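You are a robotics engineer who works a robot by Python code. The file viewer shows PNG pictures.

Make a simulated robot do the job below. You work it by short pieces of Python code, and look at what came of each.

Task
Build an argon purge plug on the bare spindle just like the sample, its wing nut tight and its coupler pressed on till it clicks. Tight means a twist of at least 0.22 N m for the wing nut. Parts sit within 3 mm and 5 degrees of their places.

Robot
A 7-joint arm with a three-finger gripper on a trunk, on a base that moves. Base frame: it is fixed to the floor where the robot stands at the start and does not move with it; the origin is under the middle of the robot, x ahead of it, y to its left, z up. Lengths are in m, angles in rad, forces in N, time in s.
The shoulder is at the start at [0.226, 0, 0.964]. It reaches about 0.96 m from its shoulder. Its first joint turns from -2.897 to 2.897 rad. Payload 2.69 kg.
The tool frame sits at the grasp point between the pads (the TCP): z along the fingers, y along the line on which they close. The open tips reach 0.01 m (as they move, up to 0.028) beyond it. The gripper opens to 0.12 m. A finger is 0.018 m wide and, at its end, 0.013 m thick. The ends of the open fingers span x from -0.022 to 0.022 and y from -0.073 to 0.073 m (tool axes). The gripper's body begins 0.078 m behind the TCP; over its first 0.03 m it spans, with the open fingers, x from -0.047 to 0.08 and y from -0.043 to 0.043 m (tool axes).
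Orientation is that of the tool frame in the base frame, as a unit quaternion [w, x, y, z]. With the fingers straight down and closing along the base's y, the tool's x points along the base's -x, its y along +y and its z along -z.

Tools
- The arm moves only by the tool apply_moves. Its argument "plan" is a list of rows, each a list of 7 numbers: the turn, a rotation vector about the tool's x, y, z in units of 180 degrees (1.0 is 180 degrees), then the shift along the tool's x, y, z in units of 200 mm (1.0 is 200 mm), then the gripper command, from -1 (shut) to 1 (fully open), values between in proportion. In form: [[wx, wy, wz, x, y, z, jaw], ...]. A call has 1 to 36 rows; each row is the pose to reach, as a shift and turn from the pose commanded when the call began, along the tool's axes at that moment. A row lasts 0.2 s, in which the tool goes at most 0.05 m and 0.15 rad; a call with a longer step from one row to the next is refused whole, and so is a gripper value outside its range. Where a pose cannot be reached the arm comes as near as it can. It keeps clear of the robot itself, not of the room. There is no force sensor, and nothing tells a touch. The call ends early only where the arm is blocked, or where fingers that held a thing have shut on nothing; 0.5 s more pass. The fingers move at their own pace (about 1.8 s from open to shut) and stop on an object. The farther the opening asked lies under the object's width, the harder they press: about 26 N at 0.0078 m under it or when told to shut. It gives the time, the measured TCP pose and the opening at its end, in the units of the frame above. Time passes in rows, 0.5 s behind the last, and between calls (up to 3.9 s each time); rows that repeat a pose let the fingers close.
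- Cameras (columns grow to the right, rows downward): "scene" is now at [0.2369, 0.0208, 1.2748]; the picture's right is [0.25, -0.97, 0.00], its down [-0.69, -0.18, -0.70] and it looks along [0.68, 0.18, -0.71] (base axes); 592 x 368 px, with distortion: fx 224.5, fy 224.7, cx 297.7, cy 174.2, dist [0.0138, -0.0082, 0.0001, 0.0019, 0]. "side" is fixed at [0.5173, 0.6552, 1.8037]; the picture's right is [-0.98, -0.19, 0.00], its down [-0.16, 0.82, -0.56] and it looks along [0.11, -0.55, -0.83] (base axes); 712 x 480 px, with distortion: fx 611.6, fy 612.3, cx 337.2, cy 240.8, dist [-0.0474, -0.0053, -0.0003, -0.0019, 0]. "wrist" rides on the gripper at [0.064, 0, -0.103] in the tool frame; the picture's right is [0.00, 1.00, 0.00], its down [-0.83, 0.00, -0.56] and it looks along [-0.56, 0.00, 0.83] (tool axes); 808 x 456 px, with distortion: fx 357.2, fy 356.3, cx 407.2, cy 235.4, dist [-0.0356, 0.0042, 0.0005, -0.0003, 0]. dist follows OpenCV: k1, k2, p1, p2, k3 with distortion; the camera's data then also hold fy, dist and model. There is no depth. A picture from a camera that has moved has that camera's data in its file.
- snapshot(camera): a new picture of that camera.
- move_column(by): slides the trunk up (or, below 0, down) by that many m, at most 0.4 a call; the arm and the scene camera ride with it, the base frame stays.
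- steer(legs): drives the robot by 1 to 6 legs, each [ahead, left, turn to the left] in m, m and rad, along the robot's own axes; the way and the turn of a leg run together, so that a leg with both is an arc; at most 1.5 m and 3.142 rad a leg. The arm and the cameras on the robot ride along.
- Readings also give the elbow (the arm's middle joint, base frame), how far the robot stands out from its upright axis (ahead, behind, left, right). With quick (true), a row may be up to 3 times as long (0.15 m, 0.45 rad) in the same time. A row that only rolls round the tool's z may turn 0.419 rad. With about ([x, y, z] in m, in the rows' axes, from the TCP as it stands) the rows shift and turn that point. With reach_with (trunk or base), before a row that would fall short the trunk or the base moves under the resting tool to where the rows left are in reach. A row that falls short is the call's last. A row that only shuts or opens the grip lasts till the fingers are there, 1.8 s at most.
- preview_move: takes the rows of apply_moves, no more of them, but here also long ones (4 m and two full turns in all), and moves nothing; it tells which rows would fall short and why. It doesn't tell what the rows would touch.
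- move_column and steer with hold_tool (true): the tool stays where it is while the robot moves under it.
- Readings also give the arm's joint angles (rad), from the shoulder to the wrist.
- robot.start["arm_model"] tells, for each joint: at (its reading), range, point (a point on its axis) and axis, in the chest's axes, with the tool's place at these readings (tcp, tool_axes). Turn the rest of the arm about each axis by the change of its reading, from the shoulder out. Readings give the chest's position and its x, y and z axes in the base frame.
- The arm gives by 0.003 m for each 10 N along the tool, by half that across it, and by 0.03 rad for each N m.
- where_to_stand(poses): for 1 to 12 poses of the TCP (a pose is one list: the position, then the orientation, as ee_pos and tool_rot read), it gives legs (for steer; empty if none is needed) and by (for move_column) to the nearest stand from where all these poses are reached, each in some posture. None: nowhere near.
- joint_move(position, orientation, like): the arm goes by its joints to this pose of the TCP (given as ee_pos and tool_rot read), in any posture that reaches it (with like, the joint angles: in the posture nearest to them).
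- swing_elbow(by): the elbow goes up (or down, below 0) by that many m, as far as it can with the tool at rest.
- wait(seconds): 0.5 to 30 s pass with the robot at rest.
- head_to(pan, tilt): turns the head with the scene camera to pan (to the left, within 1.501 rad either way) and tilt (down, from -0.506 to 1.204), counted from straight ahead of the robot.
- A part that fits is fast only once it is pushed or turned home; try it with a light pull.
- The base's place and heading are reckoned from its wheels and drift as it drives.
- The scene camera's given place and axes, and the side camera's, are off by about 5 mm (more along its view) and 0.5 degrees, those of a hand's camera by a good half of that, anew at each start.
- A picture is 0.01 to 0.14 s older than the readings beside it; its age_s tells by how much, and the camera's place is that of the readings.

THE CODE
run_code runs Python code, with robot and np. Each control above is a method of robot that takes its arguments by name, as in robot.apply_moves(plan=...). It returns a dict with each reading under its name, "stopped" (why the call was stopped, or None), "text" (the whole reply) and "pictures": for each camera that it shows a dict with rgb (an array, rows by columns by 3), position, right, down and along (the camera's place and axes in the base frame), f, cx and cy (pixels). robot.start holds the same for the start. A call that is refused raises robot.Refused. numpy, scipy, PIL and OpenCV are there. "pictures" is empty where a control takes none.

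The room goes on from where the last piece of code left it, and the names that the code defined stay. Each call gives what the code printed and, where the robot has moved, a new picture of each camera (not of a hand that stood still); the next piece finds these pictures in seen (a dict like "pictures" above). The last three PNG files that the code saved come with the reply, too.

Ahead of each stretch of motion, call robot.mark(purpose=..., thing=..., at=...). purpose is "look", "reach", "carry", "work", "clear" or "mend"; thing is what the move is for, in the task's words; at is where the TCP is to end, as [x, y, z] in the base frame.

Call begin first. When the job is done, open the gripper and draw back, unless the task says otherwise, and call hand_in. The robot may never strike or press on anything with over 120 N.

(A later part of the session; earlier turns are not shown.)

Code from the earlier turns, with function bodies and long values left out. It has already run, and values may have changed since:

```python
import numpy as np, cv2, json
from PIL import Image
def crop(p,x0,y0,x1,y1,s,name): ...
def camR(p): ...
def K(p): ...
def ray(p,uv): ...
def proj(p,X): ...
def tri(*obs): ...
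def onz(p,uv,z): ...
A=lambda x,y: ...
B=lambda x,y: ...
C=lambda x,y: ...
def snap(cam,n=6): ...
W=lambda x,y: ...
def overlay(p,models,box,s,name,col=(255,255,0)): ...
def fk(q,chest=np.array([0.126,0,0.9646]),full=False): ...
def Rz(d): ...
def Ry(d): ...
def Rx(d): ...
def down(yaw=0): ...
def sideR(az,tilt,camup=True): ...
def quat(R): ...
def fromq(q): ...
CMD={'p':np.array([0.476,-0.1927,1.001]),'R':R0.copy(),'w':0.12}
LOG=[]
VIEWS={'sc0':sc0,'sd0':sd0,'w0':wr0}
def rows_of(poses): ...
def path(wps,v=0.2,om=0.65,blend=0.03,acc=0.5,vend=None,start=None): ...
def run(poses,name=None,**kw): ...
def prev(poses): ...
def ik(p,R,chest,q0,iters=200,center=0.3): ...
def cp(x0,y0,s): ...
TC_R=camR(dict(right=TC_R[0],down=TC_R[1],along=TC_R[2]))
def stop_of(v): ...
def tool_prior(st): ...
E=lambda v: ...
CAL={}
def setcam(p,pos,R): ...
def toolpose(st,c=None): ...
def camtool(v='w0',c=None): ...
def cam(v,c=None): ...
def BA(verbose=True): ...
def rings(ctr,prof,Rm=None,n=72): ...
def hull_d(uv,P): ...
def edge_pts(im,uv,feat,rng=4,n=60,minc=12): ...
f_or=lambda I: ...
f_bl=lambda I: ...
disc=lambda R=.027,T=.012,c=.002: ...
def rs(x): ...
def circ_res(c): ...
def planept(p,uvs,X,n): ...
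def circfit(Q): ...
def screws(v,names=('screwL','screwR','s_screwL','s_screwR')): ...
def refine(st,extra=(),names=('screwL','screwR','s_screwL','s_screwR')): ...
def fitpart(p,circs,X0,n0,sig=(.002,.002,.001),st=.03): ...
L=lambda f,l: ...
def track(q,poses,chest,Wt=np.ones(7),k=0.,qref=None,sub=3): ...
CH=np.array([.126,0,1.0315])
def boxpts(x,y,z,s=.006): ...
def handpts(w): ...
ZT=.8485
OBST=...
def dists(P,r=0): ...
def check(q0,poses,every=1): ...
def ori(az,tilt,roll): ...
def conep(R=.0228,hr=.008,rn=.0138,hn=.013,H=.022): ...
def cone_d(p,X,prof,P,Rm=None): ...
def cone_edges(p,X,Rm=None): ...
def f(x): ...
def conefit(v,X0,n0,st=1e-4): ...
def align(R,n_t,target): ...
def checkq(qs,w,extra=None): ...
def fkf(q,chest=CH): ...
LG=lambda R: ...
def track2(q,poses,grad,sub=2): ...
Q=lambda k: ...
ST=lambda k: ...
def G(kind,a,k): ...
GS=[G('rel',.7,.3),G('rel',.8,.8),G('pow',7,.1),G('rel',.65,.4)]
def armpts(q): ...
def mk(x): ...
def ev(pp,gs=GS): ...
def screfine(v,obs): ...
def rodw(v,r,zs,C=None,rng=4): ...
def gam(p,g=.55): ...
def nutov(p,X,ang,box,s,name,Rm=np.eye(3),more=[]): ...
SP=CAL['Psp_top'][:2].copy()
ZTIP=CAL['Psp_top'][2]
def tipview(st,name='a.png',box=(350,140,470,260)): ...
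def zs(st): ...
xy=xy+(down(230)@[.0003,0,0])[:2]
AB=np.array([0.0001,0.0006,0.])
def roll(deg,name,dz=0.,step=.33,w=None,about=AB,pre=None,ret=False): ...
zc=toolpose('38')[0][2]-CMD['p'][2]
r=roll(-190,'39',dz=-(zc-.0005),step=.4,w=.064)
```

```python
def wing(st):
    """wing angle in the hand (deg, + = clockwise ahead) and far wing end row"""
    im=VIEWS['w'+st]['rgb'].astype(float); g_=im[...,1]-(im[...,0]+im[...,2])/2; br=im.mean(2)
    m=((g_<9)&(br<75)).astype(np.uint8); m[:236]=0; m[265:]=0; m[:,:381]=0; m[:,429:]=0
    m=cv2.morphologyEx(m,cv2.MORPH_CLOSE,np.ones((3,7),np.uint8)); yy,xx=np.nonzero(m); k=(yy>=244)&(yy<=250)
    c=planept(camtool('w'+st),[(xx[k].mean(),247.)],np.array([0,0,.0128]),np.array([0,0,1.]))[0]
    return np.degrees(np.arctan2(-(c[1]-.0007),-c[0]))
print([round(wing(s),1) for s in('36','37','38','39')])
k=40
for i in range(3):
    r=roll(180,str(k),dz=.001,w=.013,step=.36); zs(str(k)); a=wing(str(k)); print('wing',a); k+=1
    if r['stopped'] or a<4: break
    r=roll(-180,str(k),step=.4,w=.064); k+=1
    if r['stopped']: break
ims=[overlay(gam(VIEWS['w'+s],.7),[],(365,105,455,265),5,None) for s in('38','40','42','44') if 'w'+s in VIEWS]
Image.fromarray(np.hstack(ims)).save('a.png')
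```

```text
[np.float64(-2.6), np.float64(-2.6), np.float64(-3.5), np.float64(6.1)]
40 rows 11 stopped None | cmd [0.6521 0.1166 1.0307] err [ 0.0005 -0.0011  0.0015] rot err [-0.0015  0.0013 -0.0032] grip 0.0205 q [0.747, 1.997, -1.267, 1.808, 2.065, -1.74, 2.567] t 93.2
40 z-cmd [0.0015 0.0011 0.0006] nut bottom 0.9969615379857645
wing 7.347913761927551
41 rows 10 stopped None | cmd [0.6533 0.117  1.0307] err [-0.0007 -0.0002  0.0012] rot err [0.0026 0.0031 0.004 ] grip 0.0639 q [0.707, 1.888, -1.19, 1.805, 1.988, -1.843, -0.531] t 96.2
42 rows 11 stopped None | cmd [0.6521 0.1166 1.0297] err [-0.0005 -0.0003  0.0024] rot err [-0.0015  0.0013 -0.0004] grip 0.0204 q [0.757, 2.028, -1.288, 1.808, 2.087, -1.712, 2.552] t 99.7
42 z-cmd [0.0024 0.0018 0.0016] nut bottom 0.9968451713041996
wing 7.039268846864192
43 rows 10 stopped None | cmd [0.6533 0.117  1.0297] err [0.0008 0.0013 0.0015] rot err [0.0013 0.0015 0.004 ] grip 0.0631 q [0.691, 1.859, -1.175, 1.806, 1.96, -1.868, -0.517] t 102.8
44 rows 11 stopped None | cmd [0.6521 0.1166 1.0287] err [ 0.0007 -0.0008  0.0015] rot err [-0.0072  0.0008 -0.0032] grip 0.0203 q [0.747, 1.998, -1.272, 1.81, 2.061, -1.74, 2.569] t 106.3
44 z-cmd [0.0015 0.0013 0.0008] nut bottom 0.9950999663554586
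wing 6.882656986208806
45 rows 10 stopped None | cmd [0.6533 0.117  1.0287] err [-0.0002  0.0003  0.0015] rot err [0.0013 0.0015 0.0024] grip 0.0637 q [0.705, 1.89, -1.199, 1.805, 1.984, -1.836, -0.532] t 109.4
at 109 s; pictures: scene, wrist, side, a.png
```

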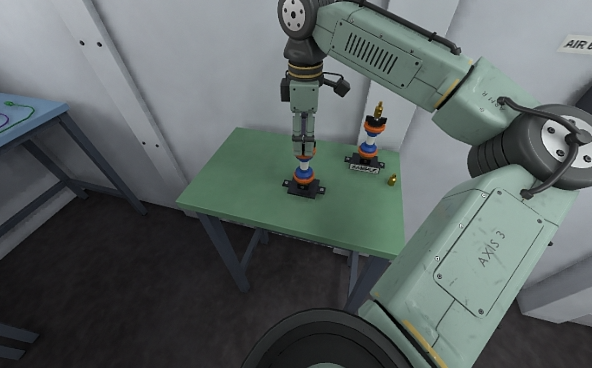

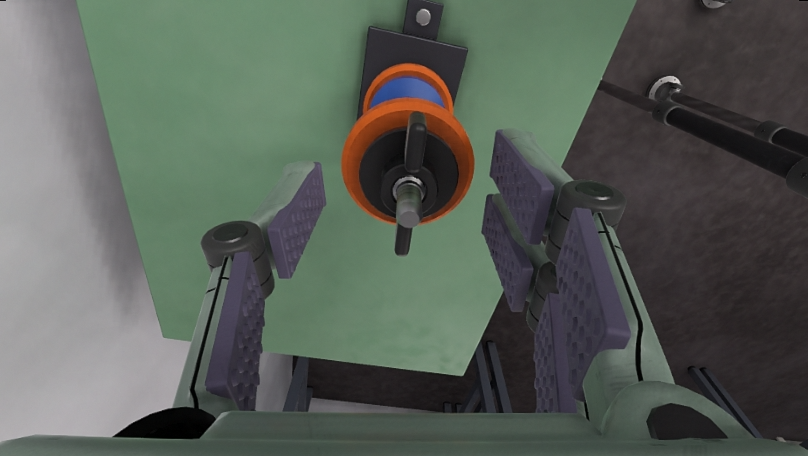

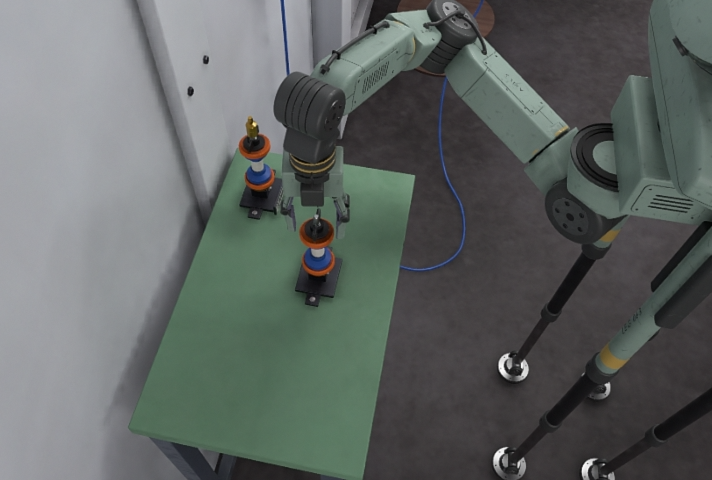

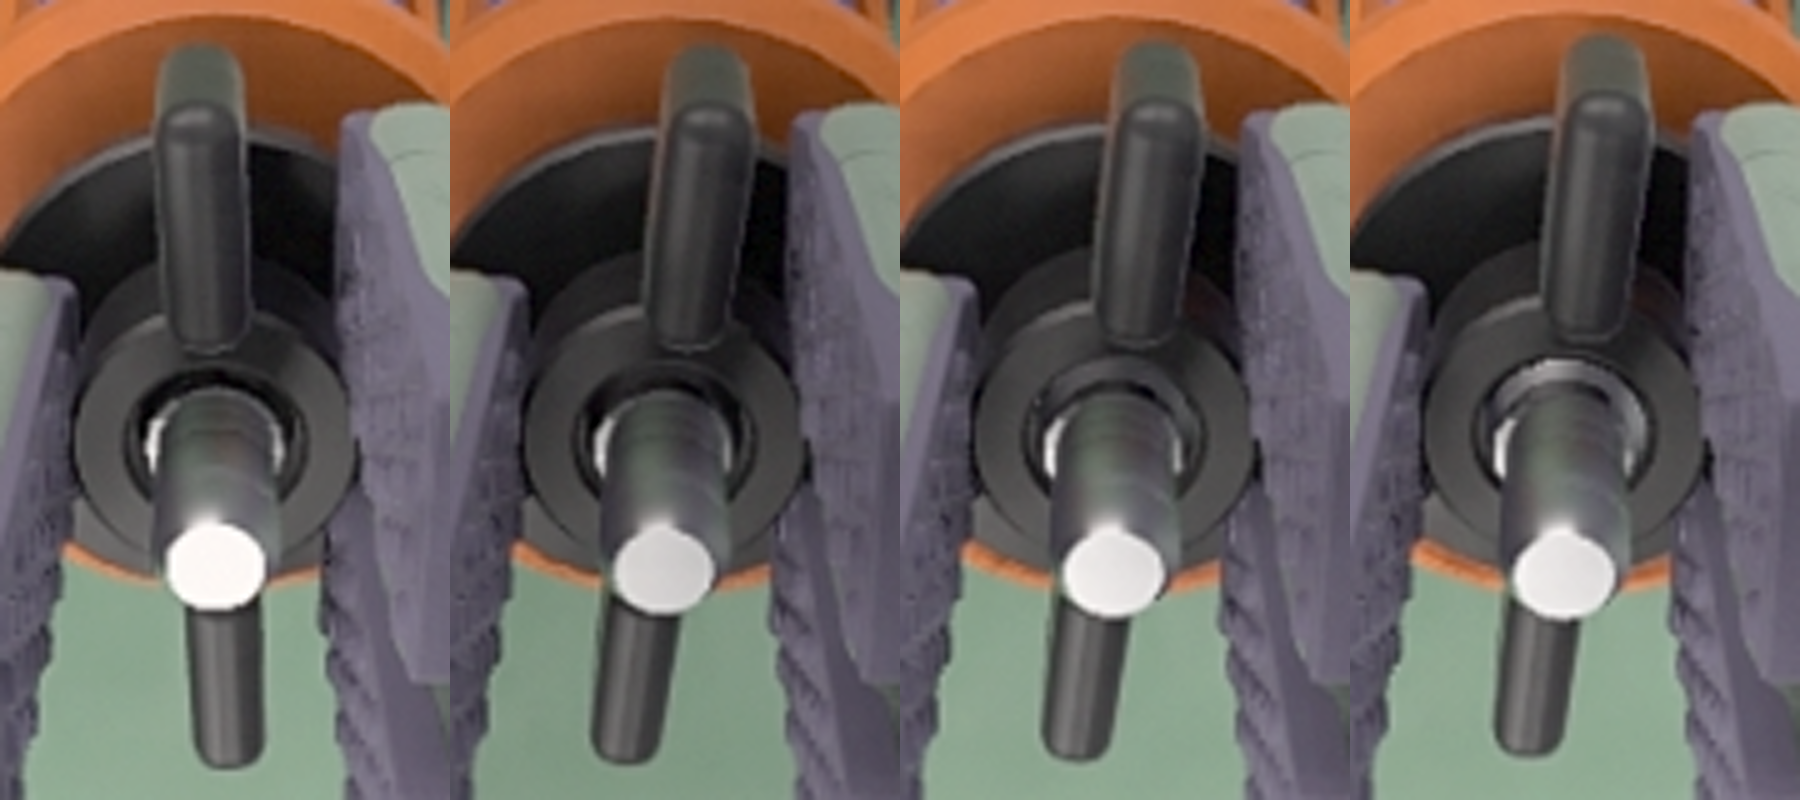

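```python
total=860; tight=False
for steps in([180],[90,45,45],[36]*5,[30]*6,[30]*6):
    for s_ in steps:
        r=roll(s_,str(k),dz=.0011*s_/180,w=.013,step=.36); a=wing(str(k)); total+=s_; print('   wing %.1f total %d'%(a,total)); k+=1
        if r['stopped'] or a<4.5 or r['grip_width']>.0213: tight=True; break
    if tight: break
    r=roll(-180,str(k),step=.4,w=.064); k+=1
    if r['stopped']: break
zs(str(k-1))
ims=[overlay(gam(VIEWS['w'+str(s)],.7),[],(355,105,465,265),6,None) for s in(k-2,k-1)]
Image.fromarray(np.hstack(ims)).save('a.png')
```

```text
46 rows 11 stopped None | cmd [0.6521 0.1166 1.0276] err [ 0.001  -0.0006  0.0021] rot err [-0.0028 -0.0002 -0.006 ] grip 0.0204 q [0.756, 2.014, -1.285, 1.815, 2.073, -1.717, 2.562] t 112.8
   wing 6.5 total 1040
47 rows 10 stopped None | cmd [0.6533 0.117  1.0276] err [ 0.0002 -0.0006  0.    ] rot err [0.0056 0.0005 0.0081] grip 0.0636 q [0.705, 1.881, -1.192, 1.806, 1.977, -1.843, -0.532] t 116.1
48 rows 7 stopped None | cmd [0.6529 0.1162 1.027 ] err [ 0.0003 -0.0016  0.0001] rot err [ 0.0018  0.0022 -0.0003] grip 0.0205 q [0.752, 2.002, -1.279, 1.81, 2.068, -1.726, 0.986] t 118.8
   wing 6.4 total 1130
49 rows 4 stopped None | cmd [0.6524 0.1163 1.0268] err [0.0017 0.     0.0018] rot err [-0.0038  0.0012 -0.0048] grip 0.0205 q [0.754, 2.016, -1.286, 1.813, 2.075, -1.717, 1.777] t 120.0
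   wing 6.5 total 1175
50 rows 4 stopped None | cmd [0.6521 0.1166 1.0265] err [0.0018 0.0001 0.0019] rot err [-0.0018  0.0041 -0.0032] grip 0.0205 q [0.756, 2.016, -1.292, 1.817, 2.077, -1.71, 2.559] t 121.1
   wing 6.4 total 1220
51 rows 10 stopped None | cmd [0.6533 0.117  1.0265] err [-0.0006 -0.0005 -0.0002] rot err [0.0013 0.0015 0.0024] grip 0.0638 q [0.702, 1.864, -1.185, 1.813, 1.965, -1.854, -0.52] t 124.3
52 rows 4 stopped None | cmd [0.6533 0.1166 1.0263] err [-0.0001  0.0001  0.0004] rot err [ 0.0032 -0.0051  0.0002] grip 0.0202 q [0.731, 1.937, -1.236, 1.817, 2.016, -1.778, 0.08] t 126.3
   wing 6.7 total 1256
53 rows 3 stopped None | cmd [0.6531 0.1163 1.0261] err [-0.0003 -0.0002  0.0003] rot err [-0.0005  0.0019  0.0022] grip 0.0202 q [0.747, 1.988, -1.271, 1.812, 2.054, -1.738, 0.679] t 127.2
   wing 6.5 total 1292
54 rows 3 stopped None | cmd [0.6527 0.1162 1.0258] err [-0.0004 -0.0004  0.0005] rot err [-0.0019  0.0021 -0.0066] grip 0.0202 q [0.744, 1.976, -1.264, 1.815, 2.046, -1.749, 1.323] t 128.2
   wing 6.4 total 1328
55 rows 3 stopped None | cmd [0.6523 0.1163 1.0256] err [ 0.0011 -0.001   0.0026] rot err [-0.0011  0.0026  0.001 ] grip 0.0202 q [0.757, 2.007, -1.286, 1.817, 2.07, -1.716, 1.929] t 129.2
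   wing 6.5 total 1364
56 rows 3 stopped None | cmd [0.6521 0.1166 1.0254] err [ 0.0008 -0.001   0.0027] rot err [-0.0002  0.0028  0.0024] grip 0.0202 q [0.749, 1.993, -1.278, 1.815, 2.059, -1.731, 2.564] t 130.1
   wing 6.3 total 1400
57 rows 10 stopped None | cmd [0.6533 0.117  1.0254] err [-0.0005 -0.0002  0.001 ] rot err [ 0.0026  0.0031 -0.0004] grip 0.0641 q [0.709, 1.892, -1.204, 1.812, 1.984, -1.827, -0.529] t 133.2
58 rows 4 stopped None | cmd [0.6533 0.1167 1.0252] err [-0.0002 -0.0002  0.0008] rot err [ 0.      0.     -0.0019] grip 0.0202 q [0.74, 1.967, -1.26, 1.815, 2.039, -1.751, -0.038] t 135.2
   wing 6.2 total 1430
59 rows 3 stopped None | cmd [0.6532 0.1164 1.025 ] err [-0.001   0.0004  0.0007] rot err [-0.0044  0.0005 -0.0002] grip 0.0202 q [0.75, 2.0, -1.283, 1.815, 2.061, -1.723, 0.464] t 136.1
   wing -2.6 total 1460
59 z-cmd [0.0007 0.0019 0.0003] nut bottom 0.9912168437787569
at 136 s; pictures: scene, wrist, side, a.png
```

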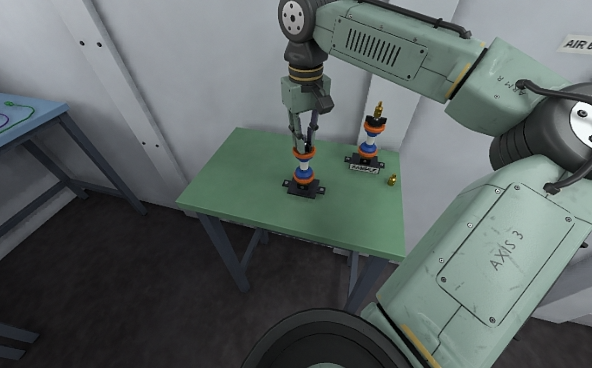

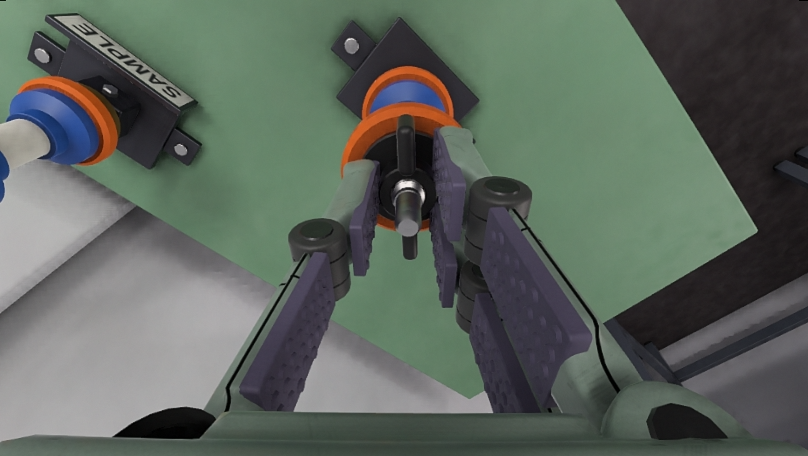

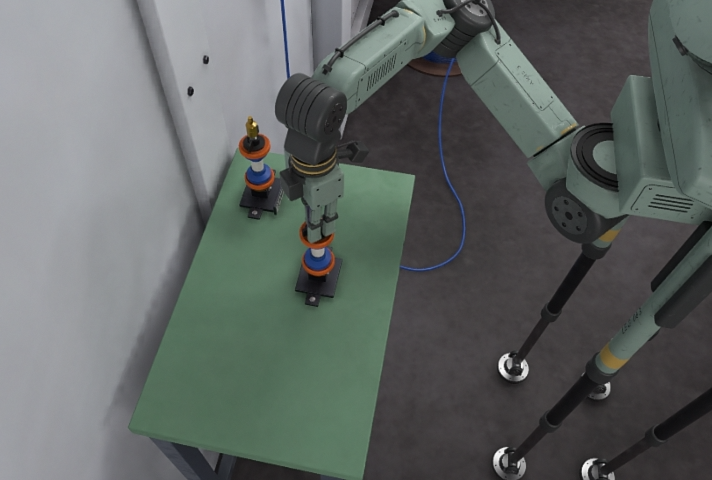

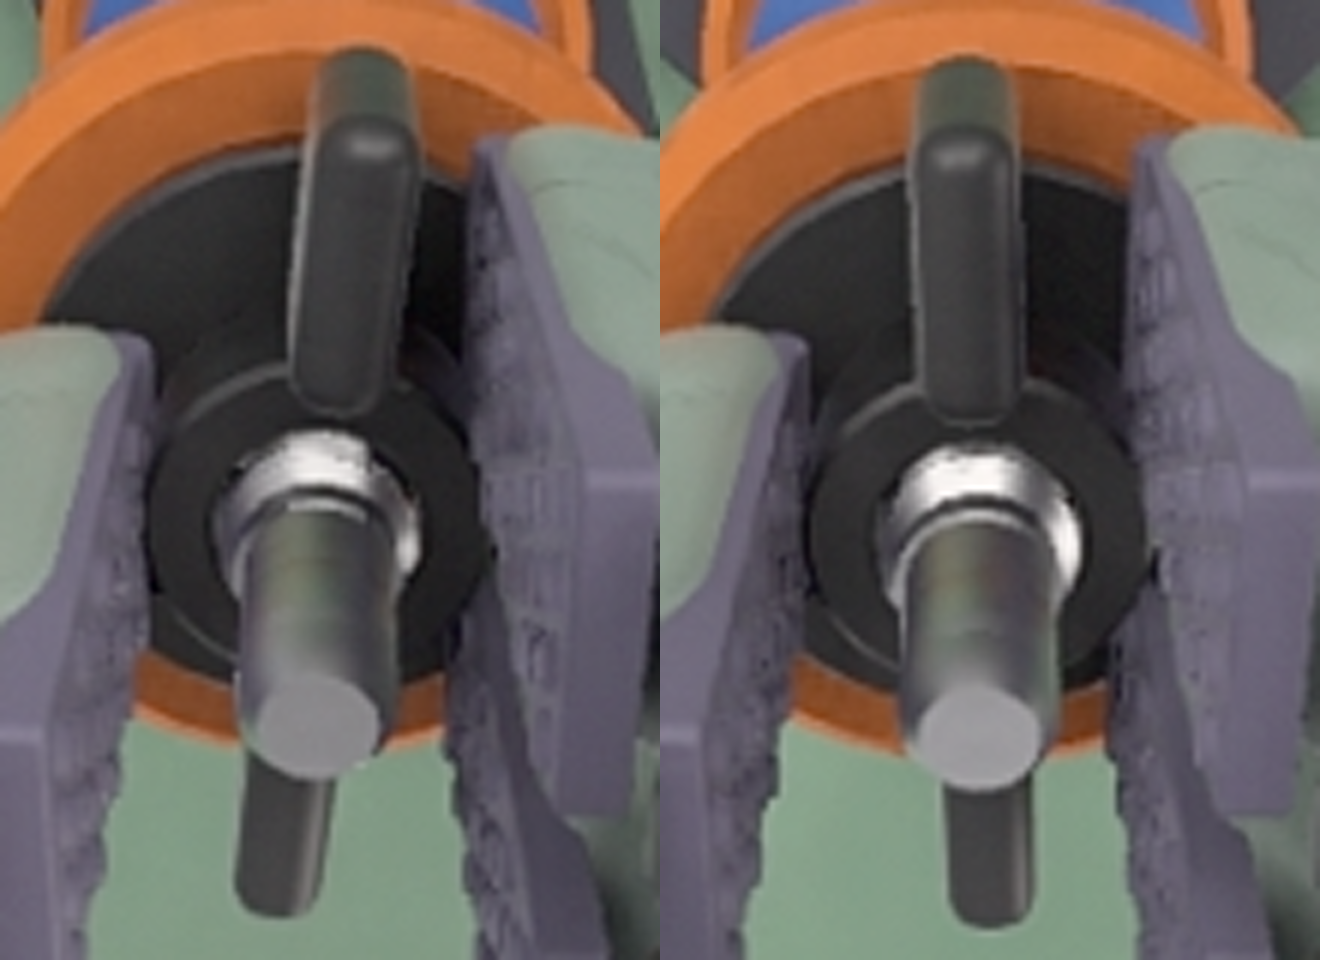

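```python
def lag(st):
    w=VIEWS['w'+st]; rd=w['read']; Rc_=w['cmd'][1]
    return np.array([LG(fromq(rd['tool_rot'])@Rc_.T)[2],LG(camR(w).T@TC_R@Rc_.T)[2],LG(fk(rd['joint angles'],CH)[1]@Rc_.T)[2]])
r=roll(18,'60',step=.12); print('wing',wing('60'))
for s_ in range(52,61): print(s_,lag(str(s_)))
ims=[overlay(gam(VIEWS['w'+str(s)],.7),[],(355,105,465,265),6,None) for s in(59,60)]
Image.fromarray(np.hstack(ims)).save('a.png')
```

```text
60 rows 4 stopped None | cmd [0.653  0.1163 1.025 ] err [-0.0008 -0.0004  0.0021] rot err [-0.0031  0.0055  0.0128] grip 0.0207 q [0.747, 1.988, -1.274, 1.813, 2.058, -1.737, 0.773] t 137.2
wing -15.73431294851906
52 [ 0.0002  0.005  -0.0004]
53 [0.0022 0.0078 0.0023]
54 [-0.0066 -0.003  -0.0063]
55 [ 0.001   0.0063 -0.0005]
56 [0.0024 0.0052 0.0008]
57 [-0.0004  0.0061  0.0012]
58 [-0.0019  0.0022 -0.0023]
59 [-0.0002  0.0065  0.0036]
60 [0.0128 0.0182 0.0133]
at 137 s; pictures: scene, wrist, side, a.png
```

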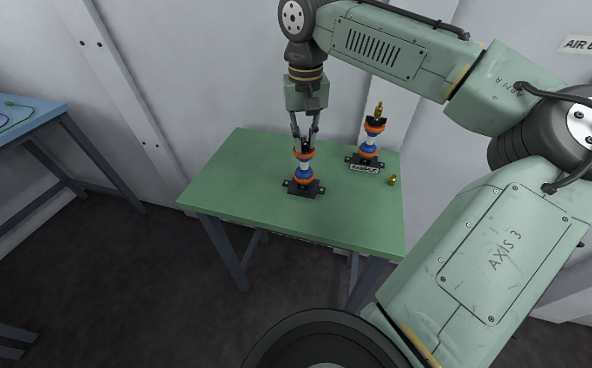

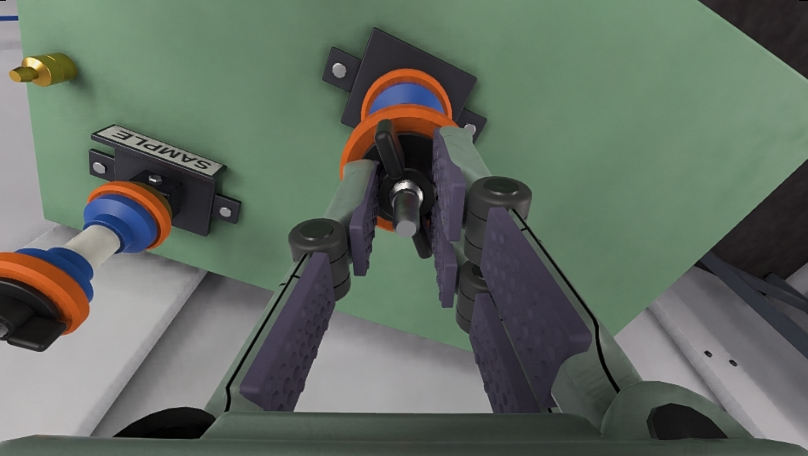

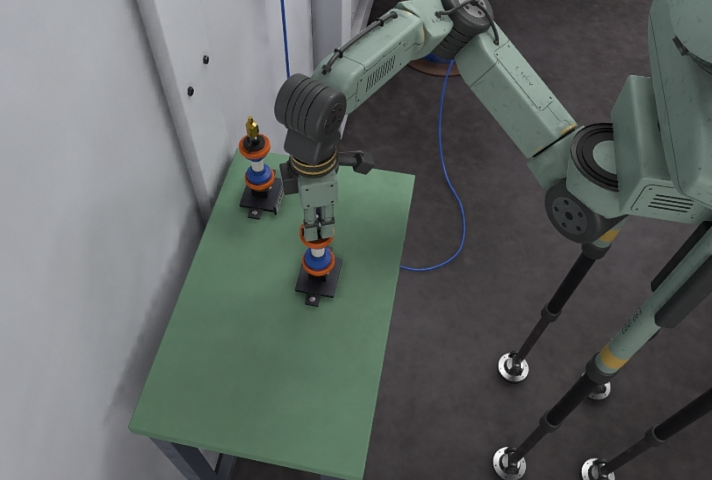

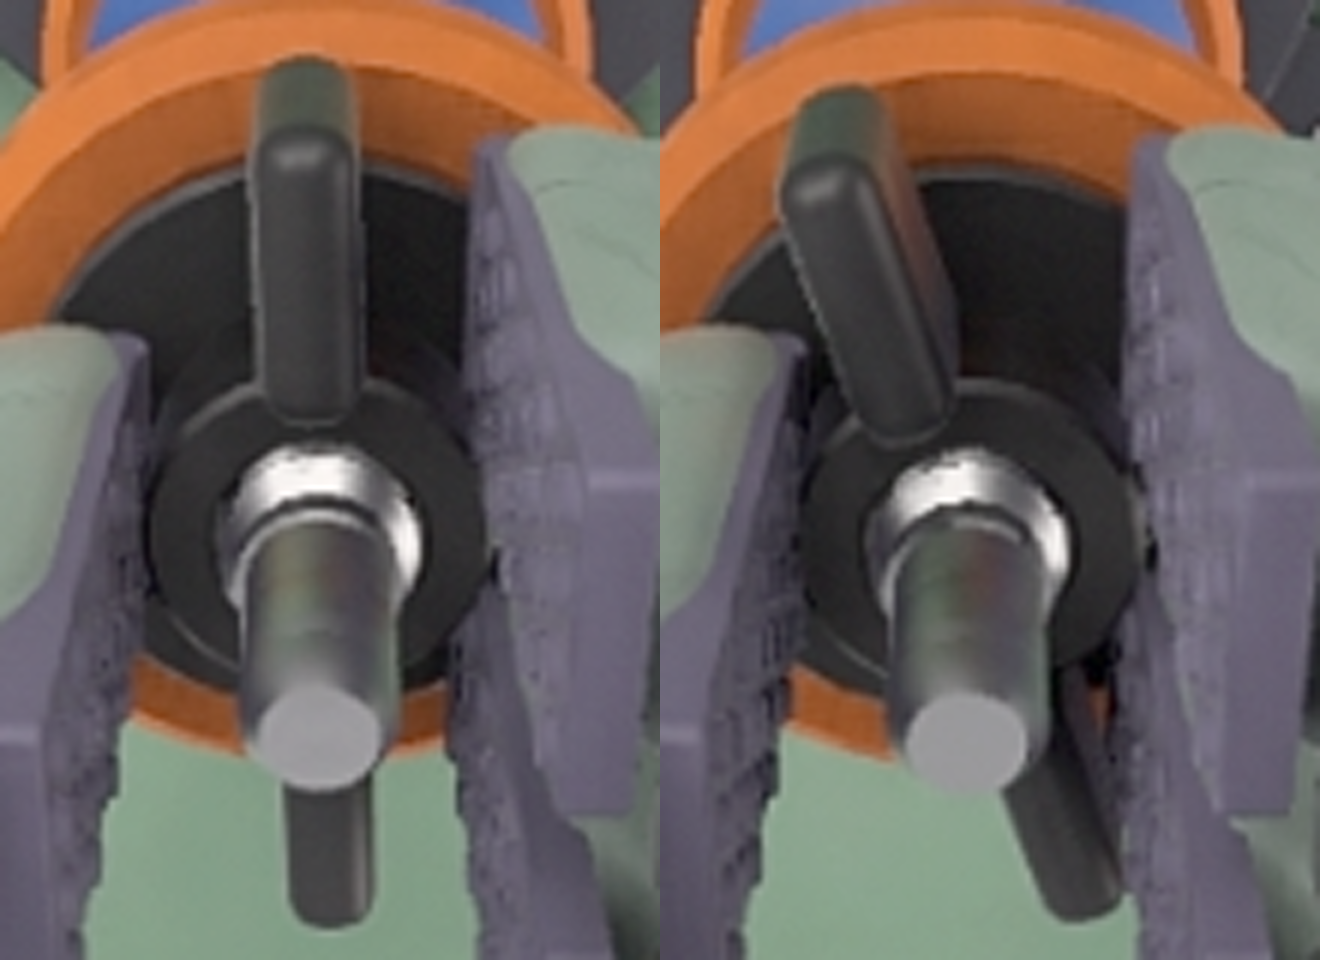

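```python
r=roll(2.5,'61',step=.5); print('wing',wing('61'),lag('61'))
ims=[overlay(gam(VIEWS['w'+str(s)],.7),[],(355,105,465,265),6,None) for s in(60,61)]
Image.fromarray(np.hstack(ims)).save('a.png')
tp,tR=refine('61'); CP=[(.009,0),(.009,.0235),(.004,.027),(.003,.04)]
overlay(cam('w61'),[((*CAL['Pcoupler'][:2],ZT),CP)],(0,40,100,100),10,'b.png');
```

```text
61 rows 1 stopped None | cmd [0.653  0.1163 1.025 ] err [-0.001  -0.0004  0.002 ] rot err [-0.0003  0.002   0.0176] grip 0.0207 q [0.749, 1.993, -1.276, 1.817, 2.058, -1.731, 0.813] t 137.7
wing -15.73431294851906 [0.0176 0.0203 0.0176]
refine ['screwR', 's_screwL'] [ 0.0003  0.0001 -0.0001  0.0003 -0.0003  0.0055] max res 3.5 actual-cmd [-0.0009  0.0006  0.002 ] [-0.0003  0.0016  0.0244]
at 138 s; pictures: scene, wrist, side, a.png, b.png
```

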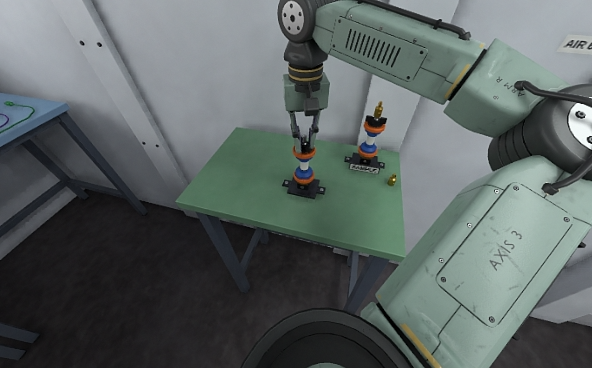

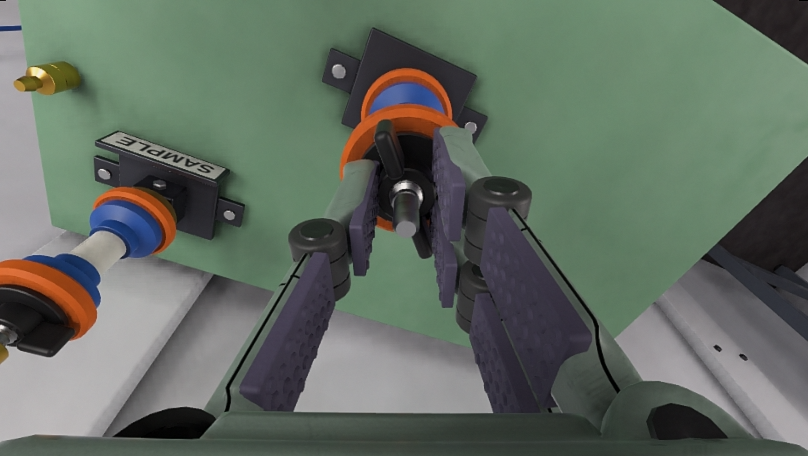

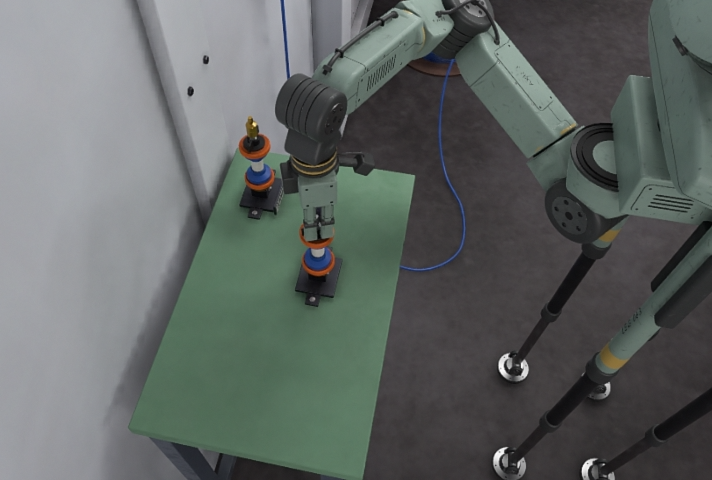

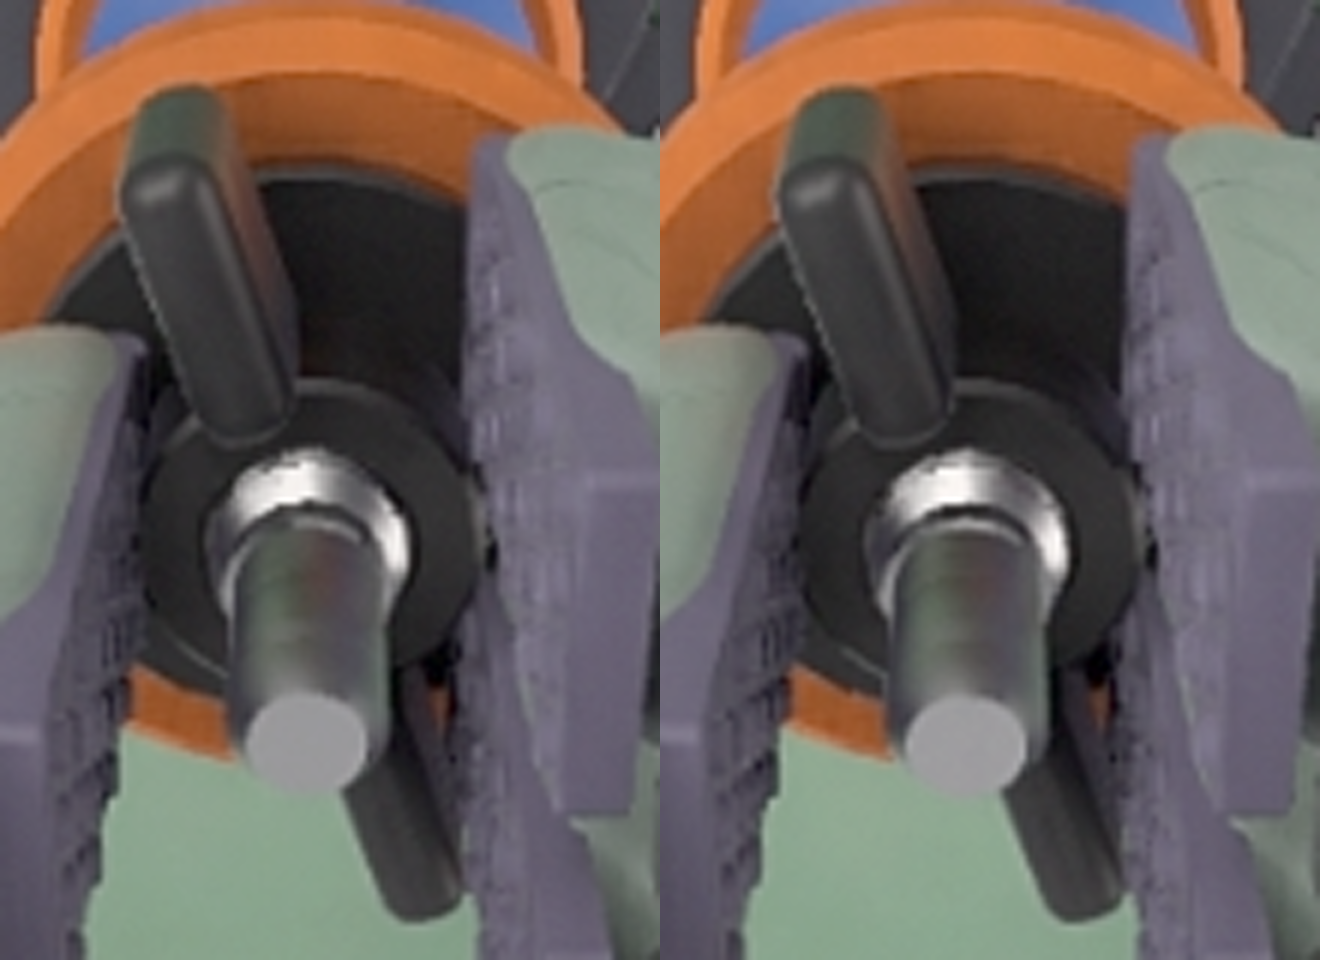

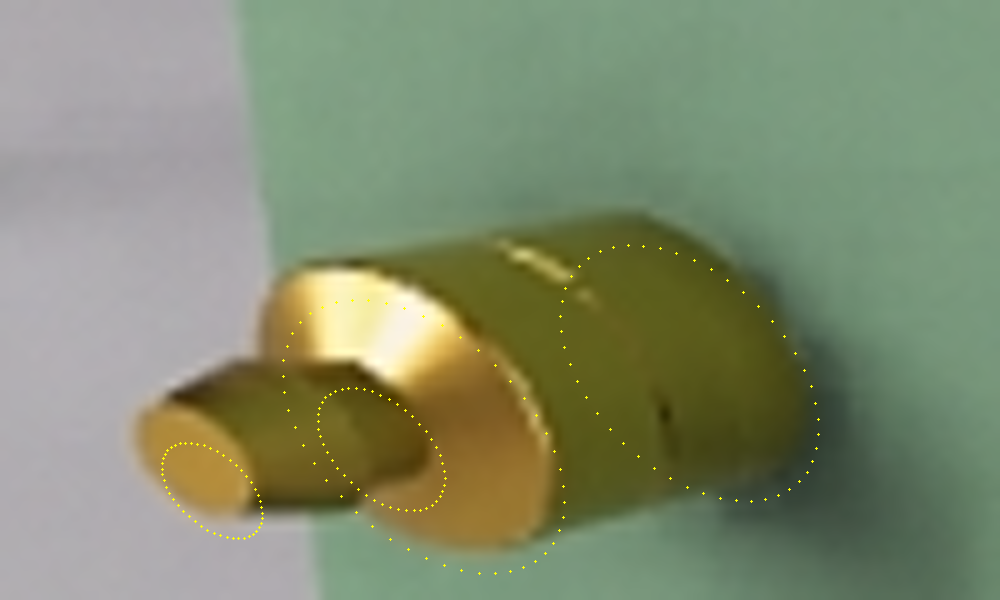

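```python
robot.mark(purpose='clear',thing='wing nut',at=(CMD['p']+[0,0,.05]).tolist())
r=run([(CMD['p'],CMD['R'],.042)],'62')
OBST['wing']=(SP,.012,1.01)
cp_=CAL['Pcoupler']; g=np.array([cp_[0],cp_[1]-.0008,.8815])
robot.mark(purpose='reach',thing='coupler',at=g.tolist())
pp=path([(CMD['p']+[0,0,.062],CMD['R'],.042),((g[0]-.014,g[1]+.012,1.02),down(18),.04),(g+[0,0,.04],down(18),.04)],v=.2,blend=.028)
print(np.round([min(dists(p+np.vstack(handpts(w))@R.T).values()) for p,R,w in pp],3))
qn=np.array(LOG[-1][3]['joint angles']); print(ev(pp,GS[:1]))
r=run(pp,'63')
overlay(cam('w63'),[((*cp_[:2],ZT),CP)],(340,100,480,220),8,'a.png');
crop(gam(VIEWS['w62'],.7),320,60,500,280,5,'b.png')
```

```text
62 rows 1 stopped None | cmd [0.653  0.1163 1.025 ] err [ 0.0011 -0.0001  0.0015] rot err [-0.0007  0.0039 -0.0048] grip 0.0421
   q [0.749, 1.995, -1.279, 1.812, 2.058, -1.73, 0.827] elbow [0.4868, -0.1923, 1.1878] chest z 1.0324 t 138.4
[0.009 0.015 0.021 0.019 0.05  0.061 0.059 0.05  0.045 0.03  0.029 0.015 0.01 ]
[[ 1.1073  0.0724  0.0885 -1.688   2.3957]]
63 rows 13 stopped None | cmd [ 0.7282 -0.1247  0.9215] err [0.0008 0.0013 0.0017] rot err [ 0.004   0.0006 -0.0029] grip 0.0387
   q [1.096, 1.726, -1.386, 1.679, 1.751, -1.735, 0.298] elbow [0.4185, -0.2978, 1.0927] chest z 1.0315 t 141.5
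at 141 s; pictures: scene, wrist, side, a.png, b.png
```

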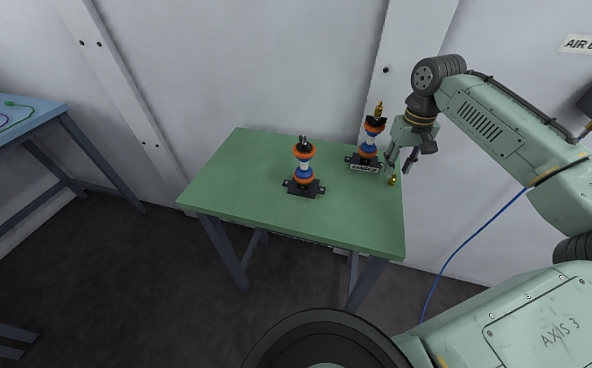

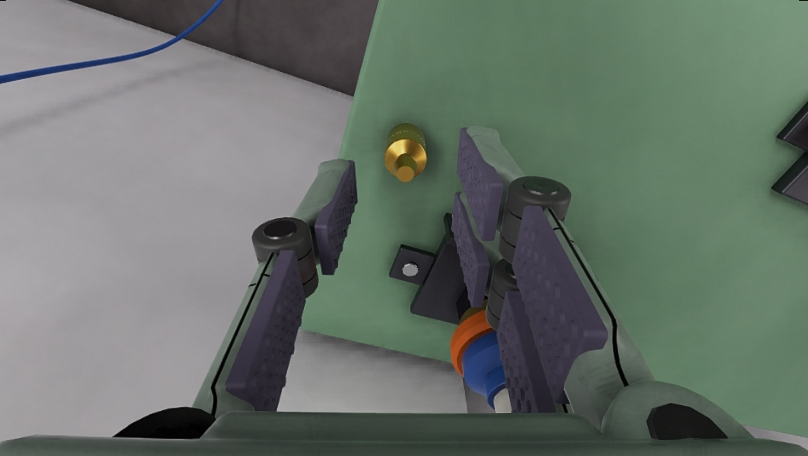

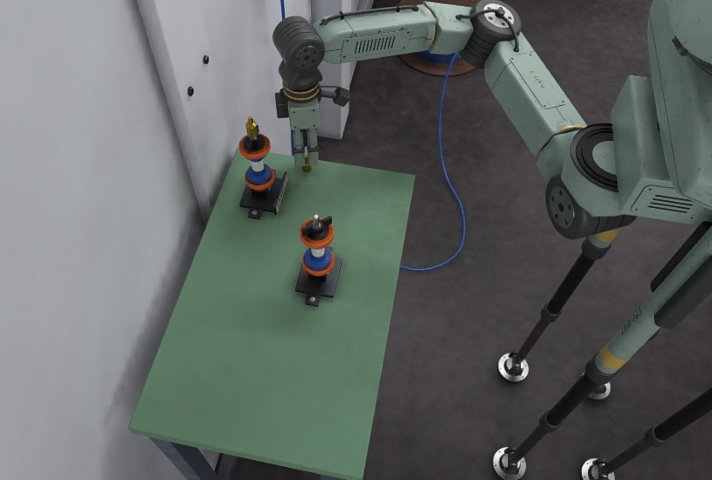

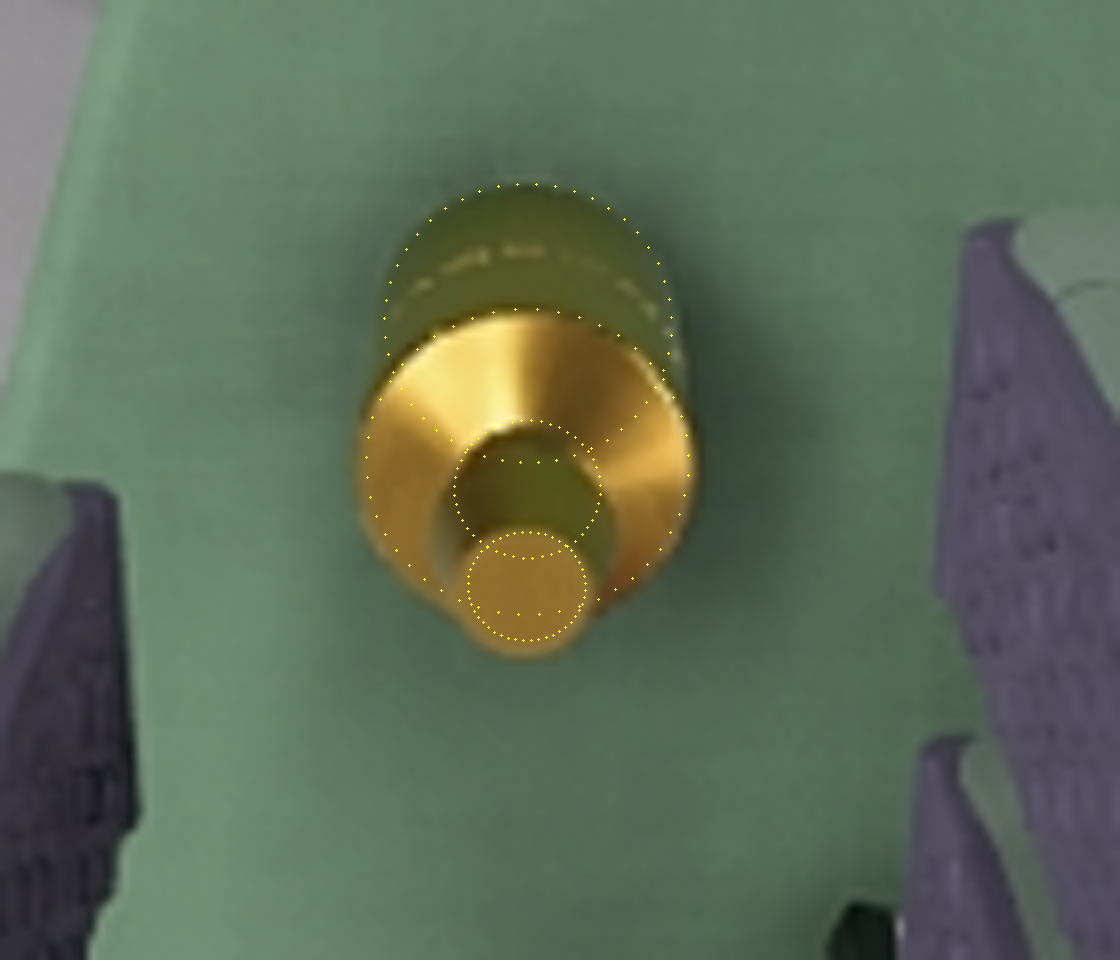

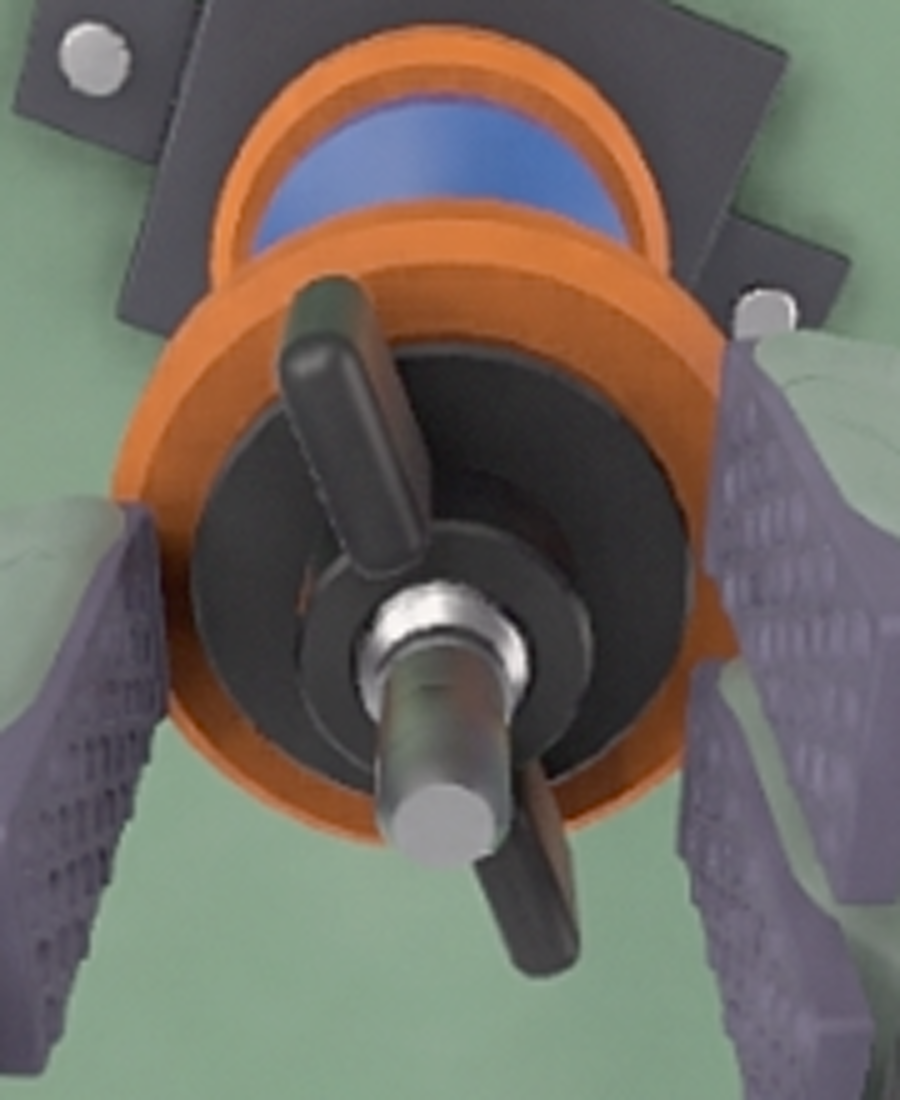

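```python
a63=cp(340,100,8); tp,tR=toolpose('63'); c_=onz(cam('w63'),a63(525,594),ZT+.0403); d=c_-(tp+tR@[0,.0006,.02]); print(d,c_)
g=np.r_[CMD['p'][:2]+d[:2],0.881]
r=run(path([(g,down(18),0.036)],v=.08)+[(g,down(18),0.0)],'64')
if 0.015<r['grip_width']<0.021:
    robot.mark(purpose='carry',thing='coupler',at=[0.653,0.116,1.052])
    xy=SP-[-.0002,.0008]; OBST.pop('coupler')
    pp=path([(g+[0,0,.04],down(18),0),((g[0]-.022,g[1]+.02,1.0),down(22),0),((xy[0]+.008,xy[1]-.07,1.09),down(33),0),((*xy,1.078),down(36),0)],v=.2,om=.7,blend=.035)
    HP=np.vstack(handpts(.018)); print(np.round([min(dists(p+HP@R.T).values()) for p,R,_ in pp],3))
    r=run(pp,'65')
    tp,tR=refine('65')
    crop(VIEWS['w65'],360,115,460,250,9,'a.png')
    crop(VIEWS['sc65'],285,105,325,165,16,'b.png')
```

```text
[-0.0003 -0.001  -0.0145] [ 0.7285 -0.1239  0.8888]
64 rows 5 stopped None | cmd [ 0.7279 -0.1257  0.881 ] err [-0.001  -0.0016  0.0006] rot err [0.002  0.0003 0.0033] grip 0.0179
   q [1.114, 1.674, -1.443, 1.716, 1.695, -1.679, 0.3] elbow [0.4191, -0.3056, 1.0713] chest z 1.032 t 143.6
[0.014 0.031 0.03  0.033 0.048 0.062 0.061 0.072 0.051 0.029 0.022 0.019 0.018]
65 rows 13 stopped None | cmd [0.6529 0.1159 1.078 ] err [ 0.001  -0.0001  0.0026] rot err [-0.005   0.0026 -0.0044] grip 0.0179
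   q [0.723, 2.044, -1.204, 1.705, 2.108, -1.834, 0.518] elbow [0.4876, -0.1826, 1.2063] chest z 1.0304 t 146.6
refine ['screwR', 's_screwL', 's_screwR'] [-0.0009 -0.0009 -0.0002 -0.0017  0.0023 -0.0008] max res 1.8 actual-cmd [ 0.0004 -0.0008  0.0023] [-0.006   0.0041 -0.0024]
at 147 s; pictures: scene, wrist, side, a.png, b.png
```

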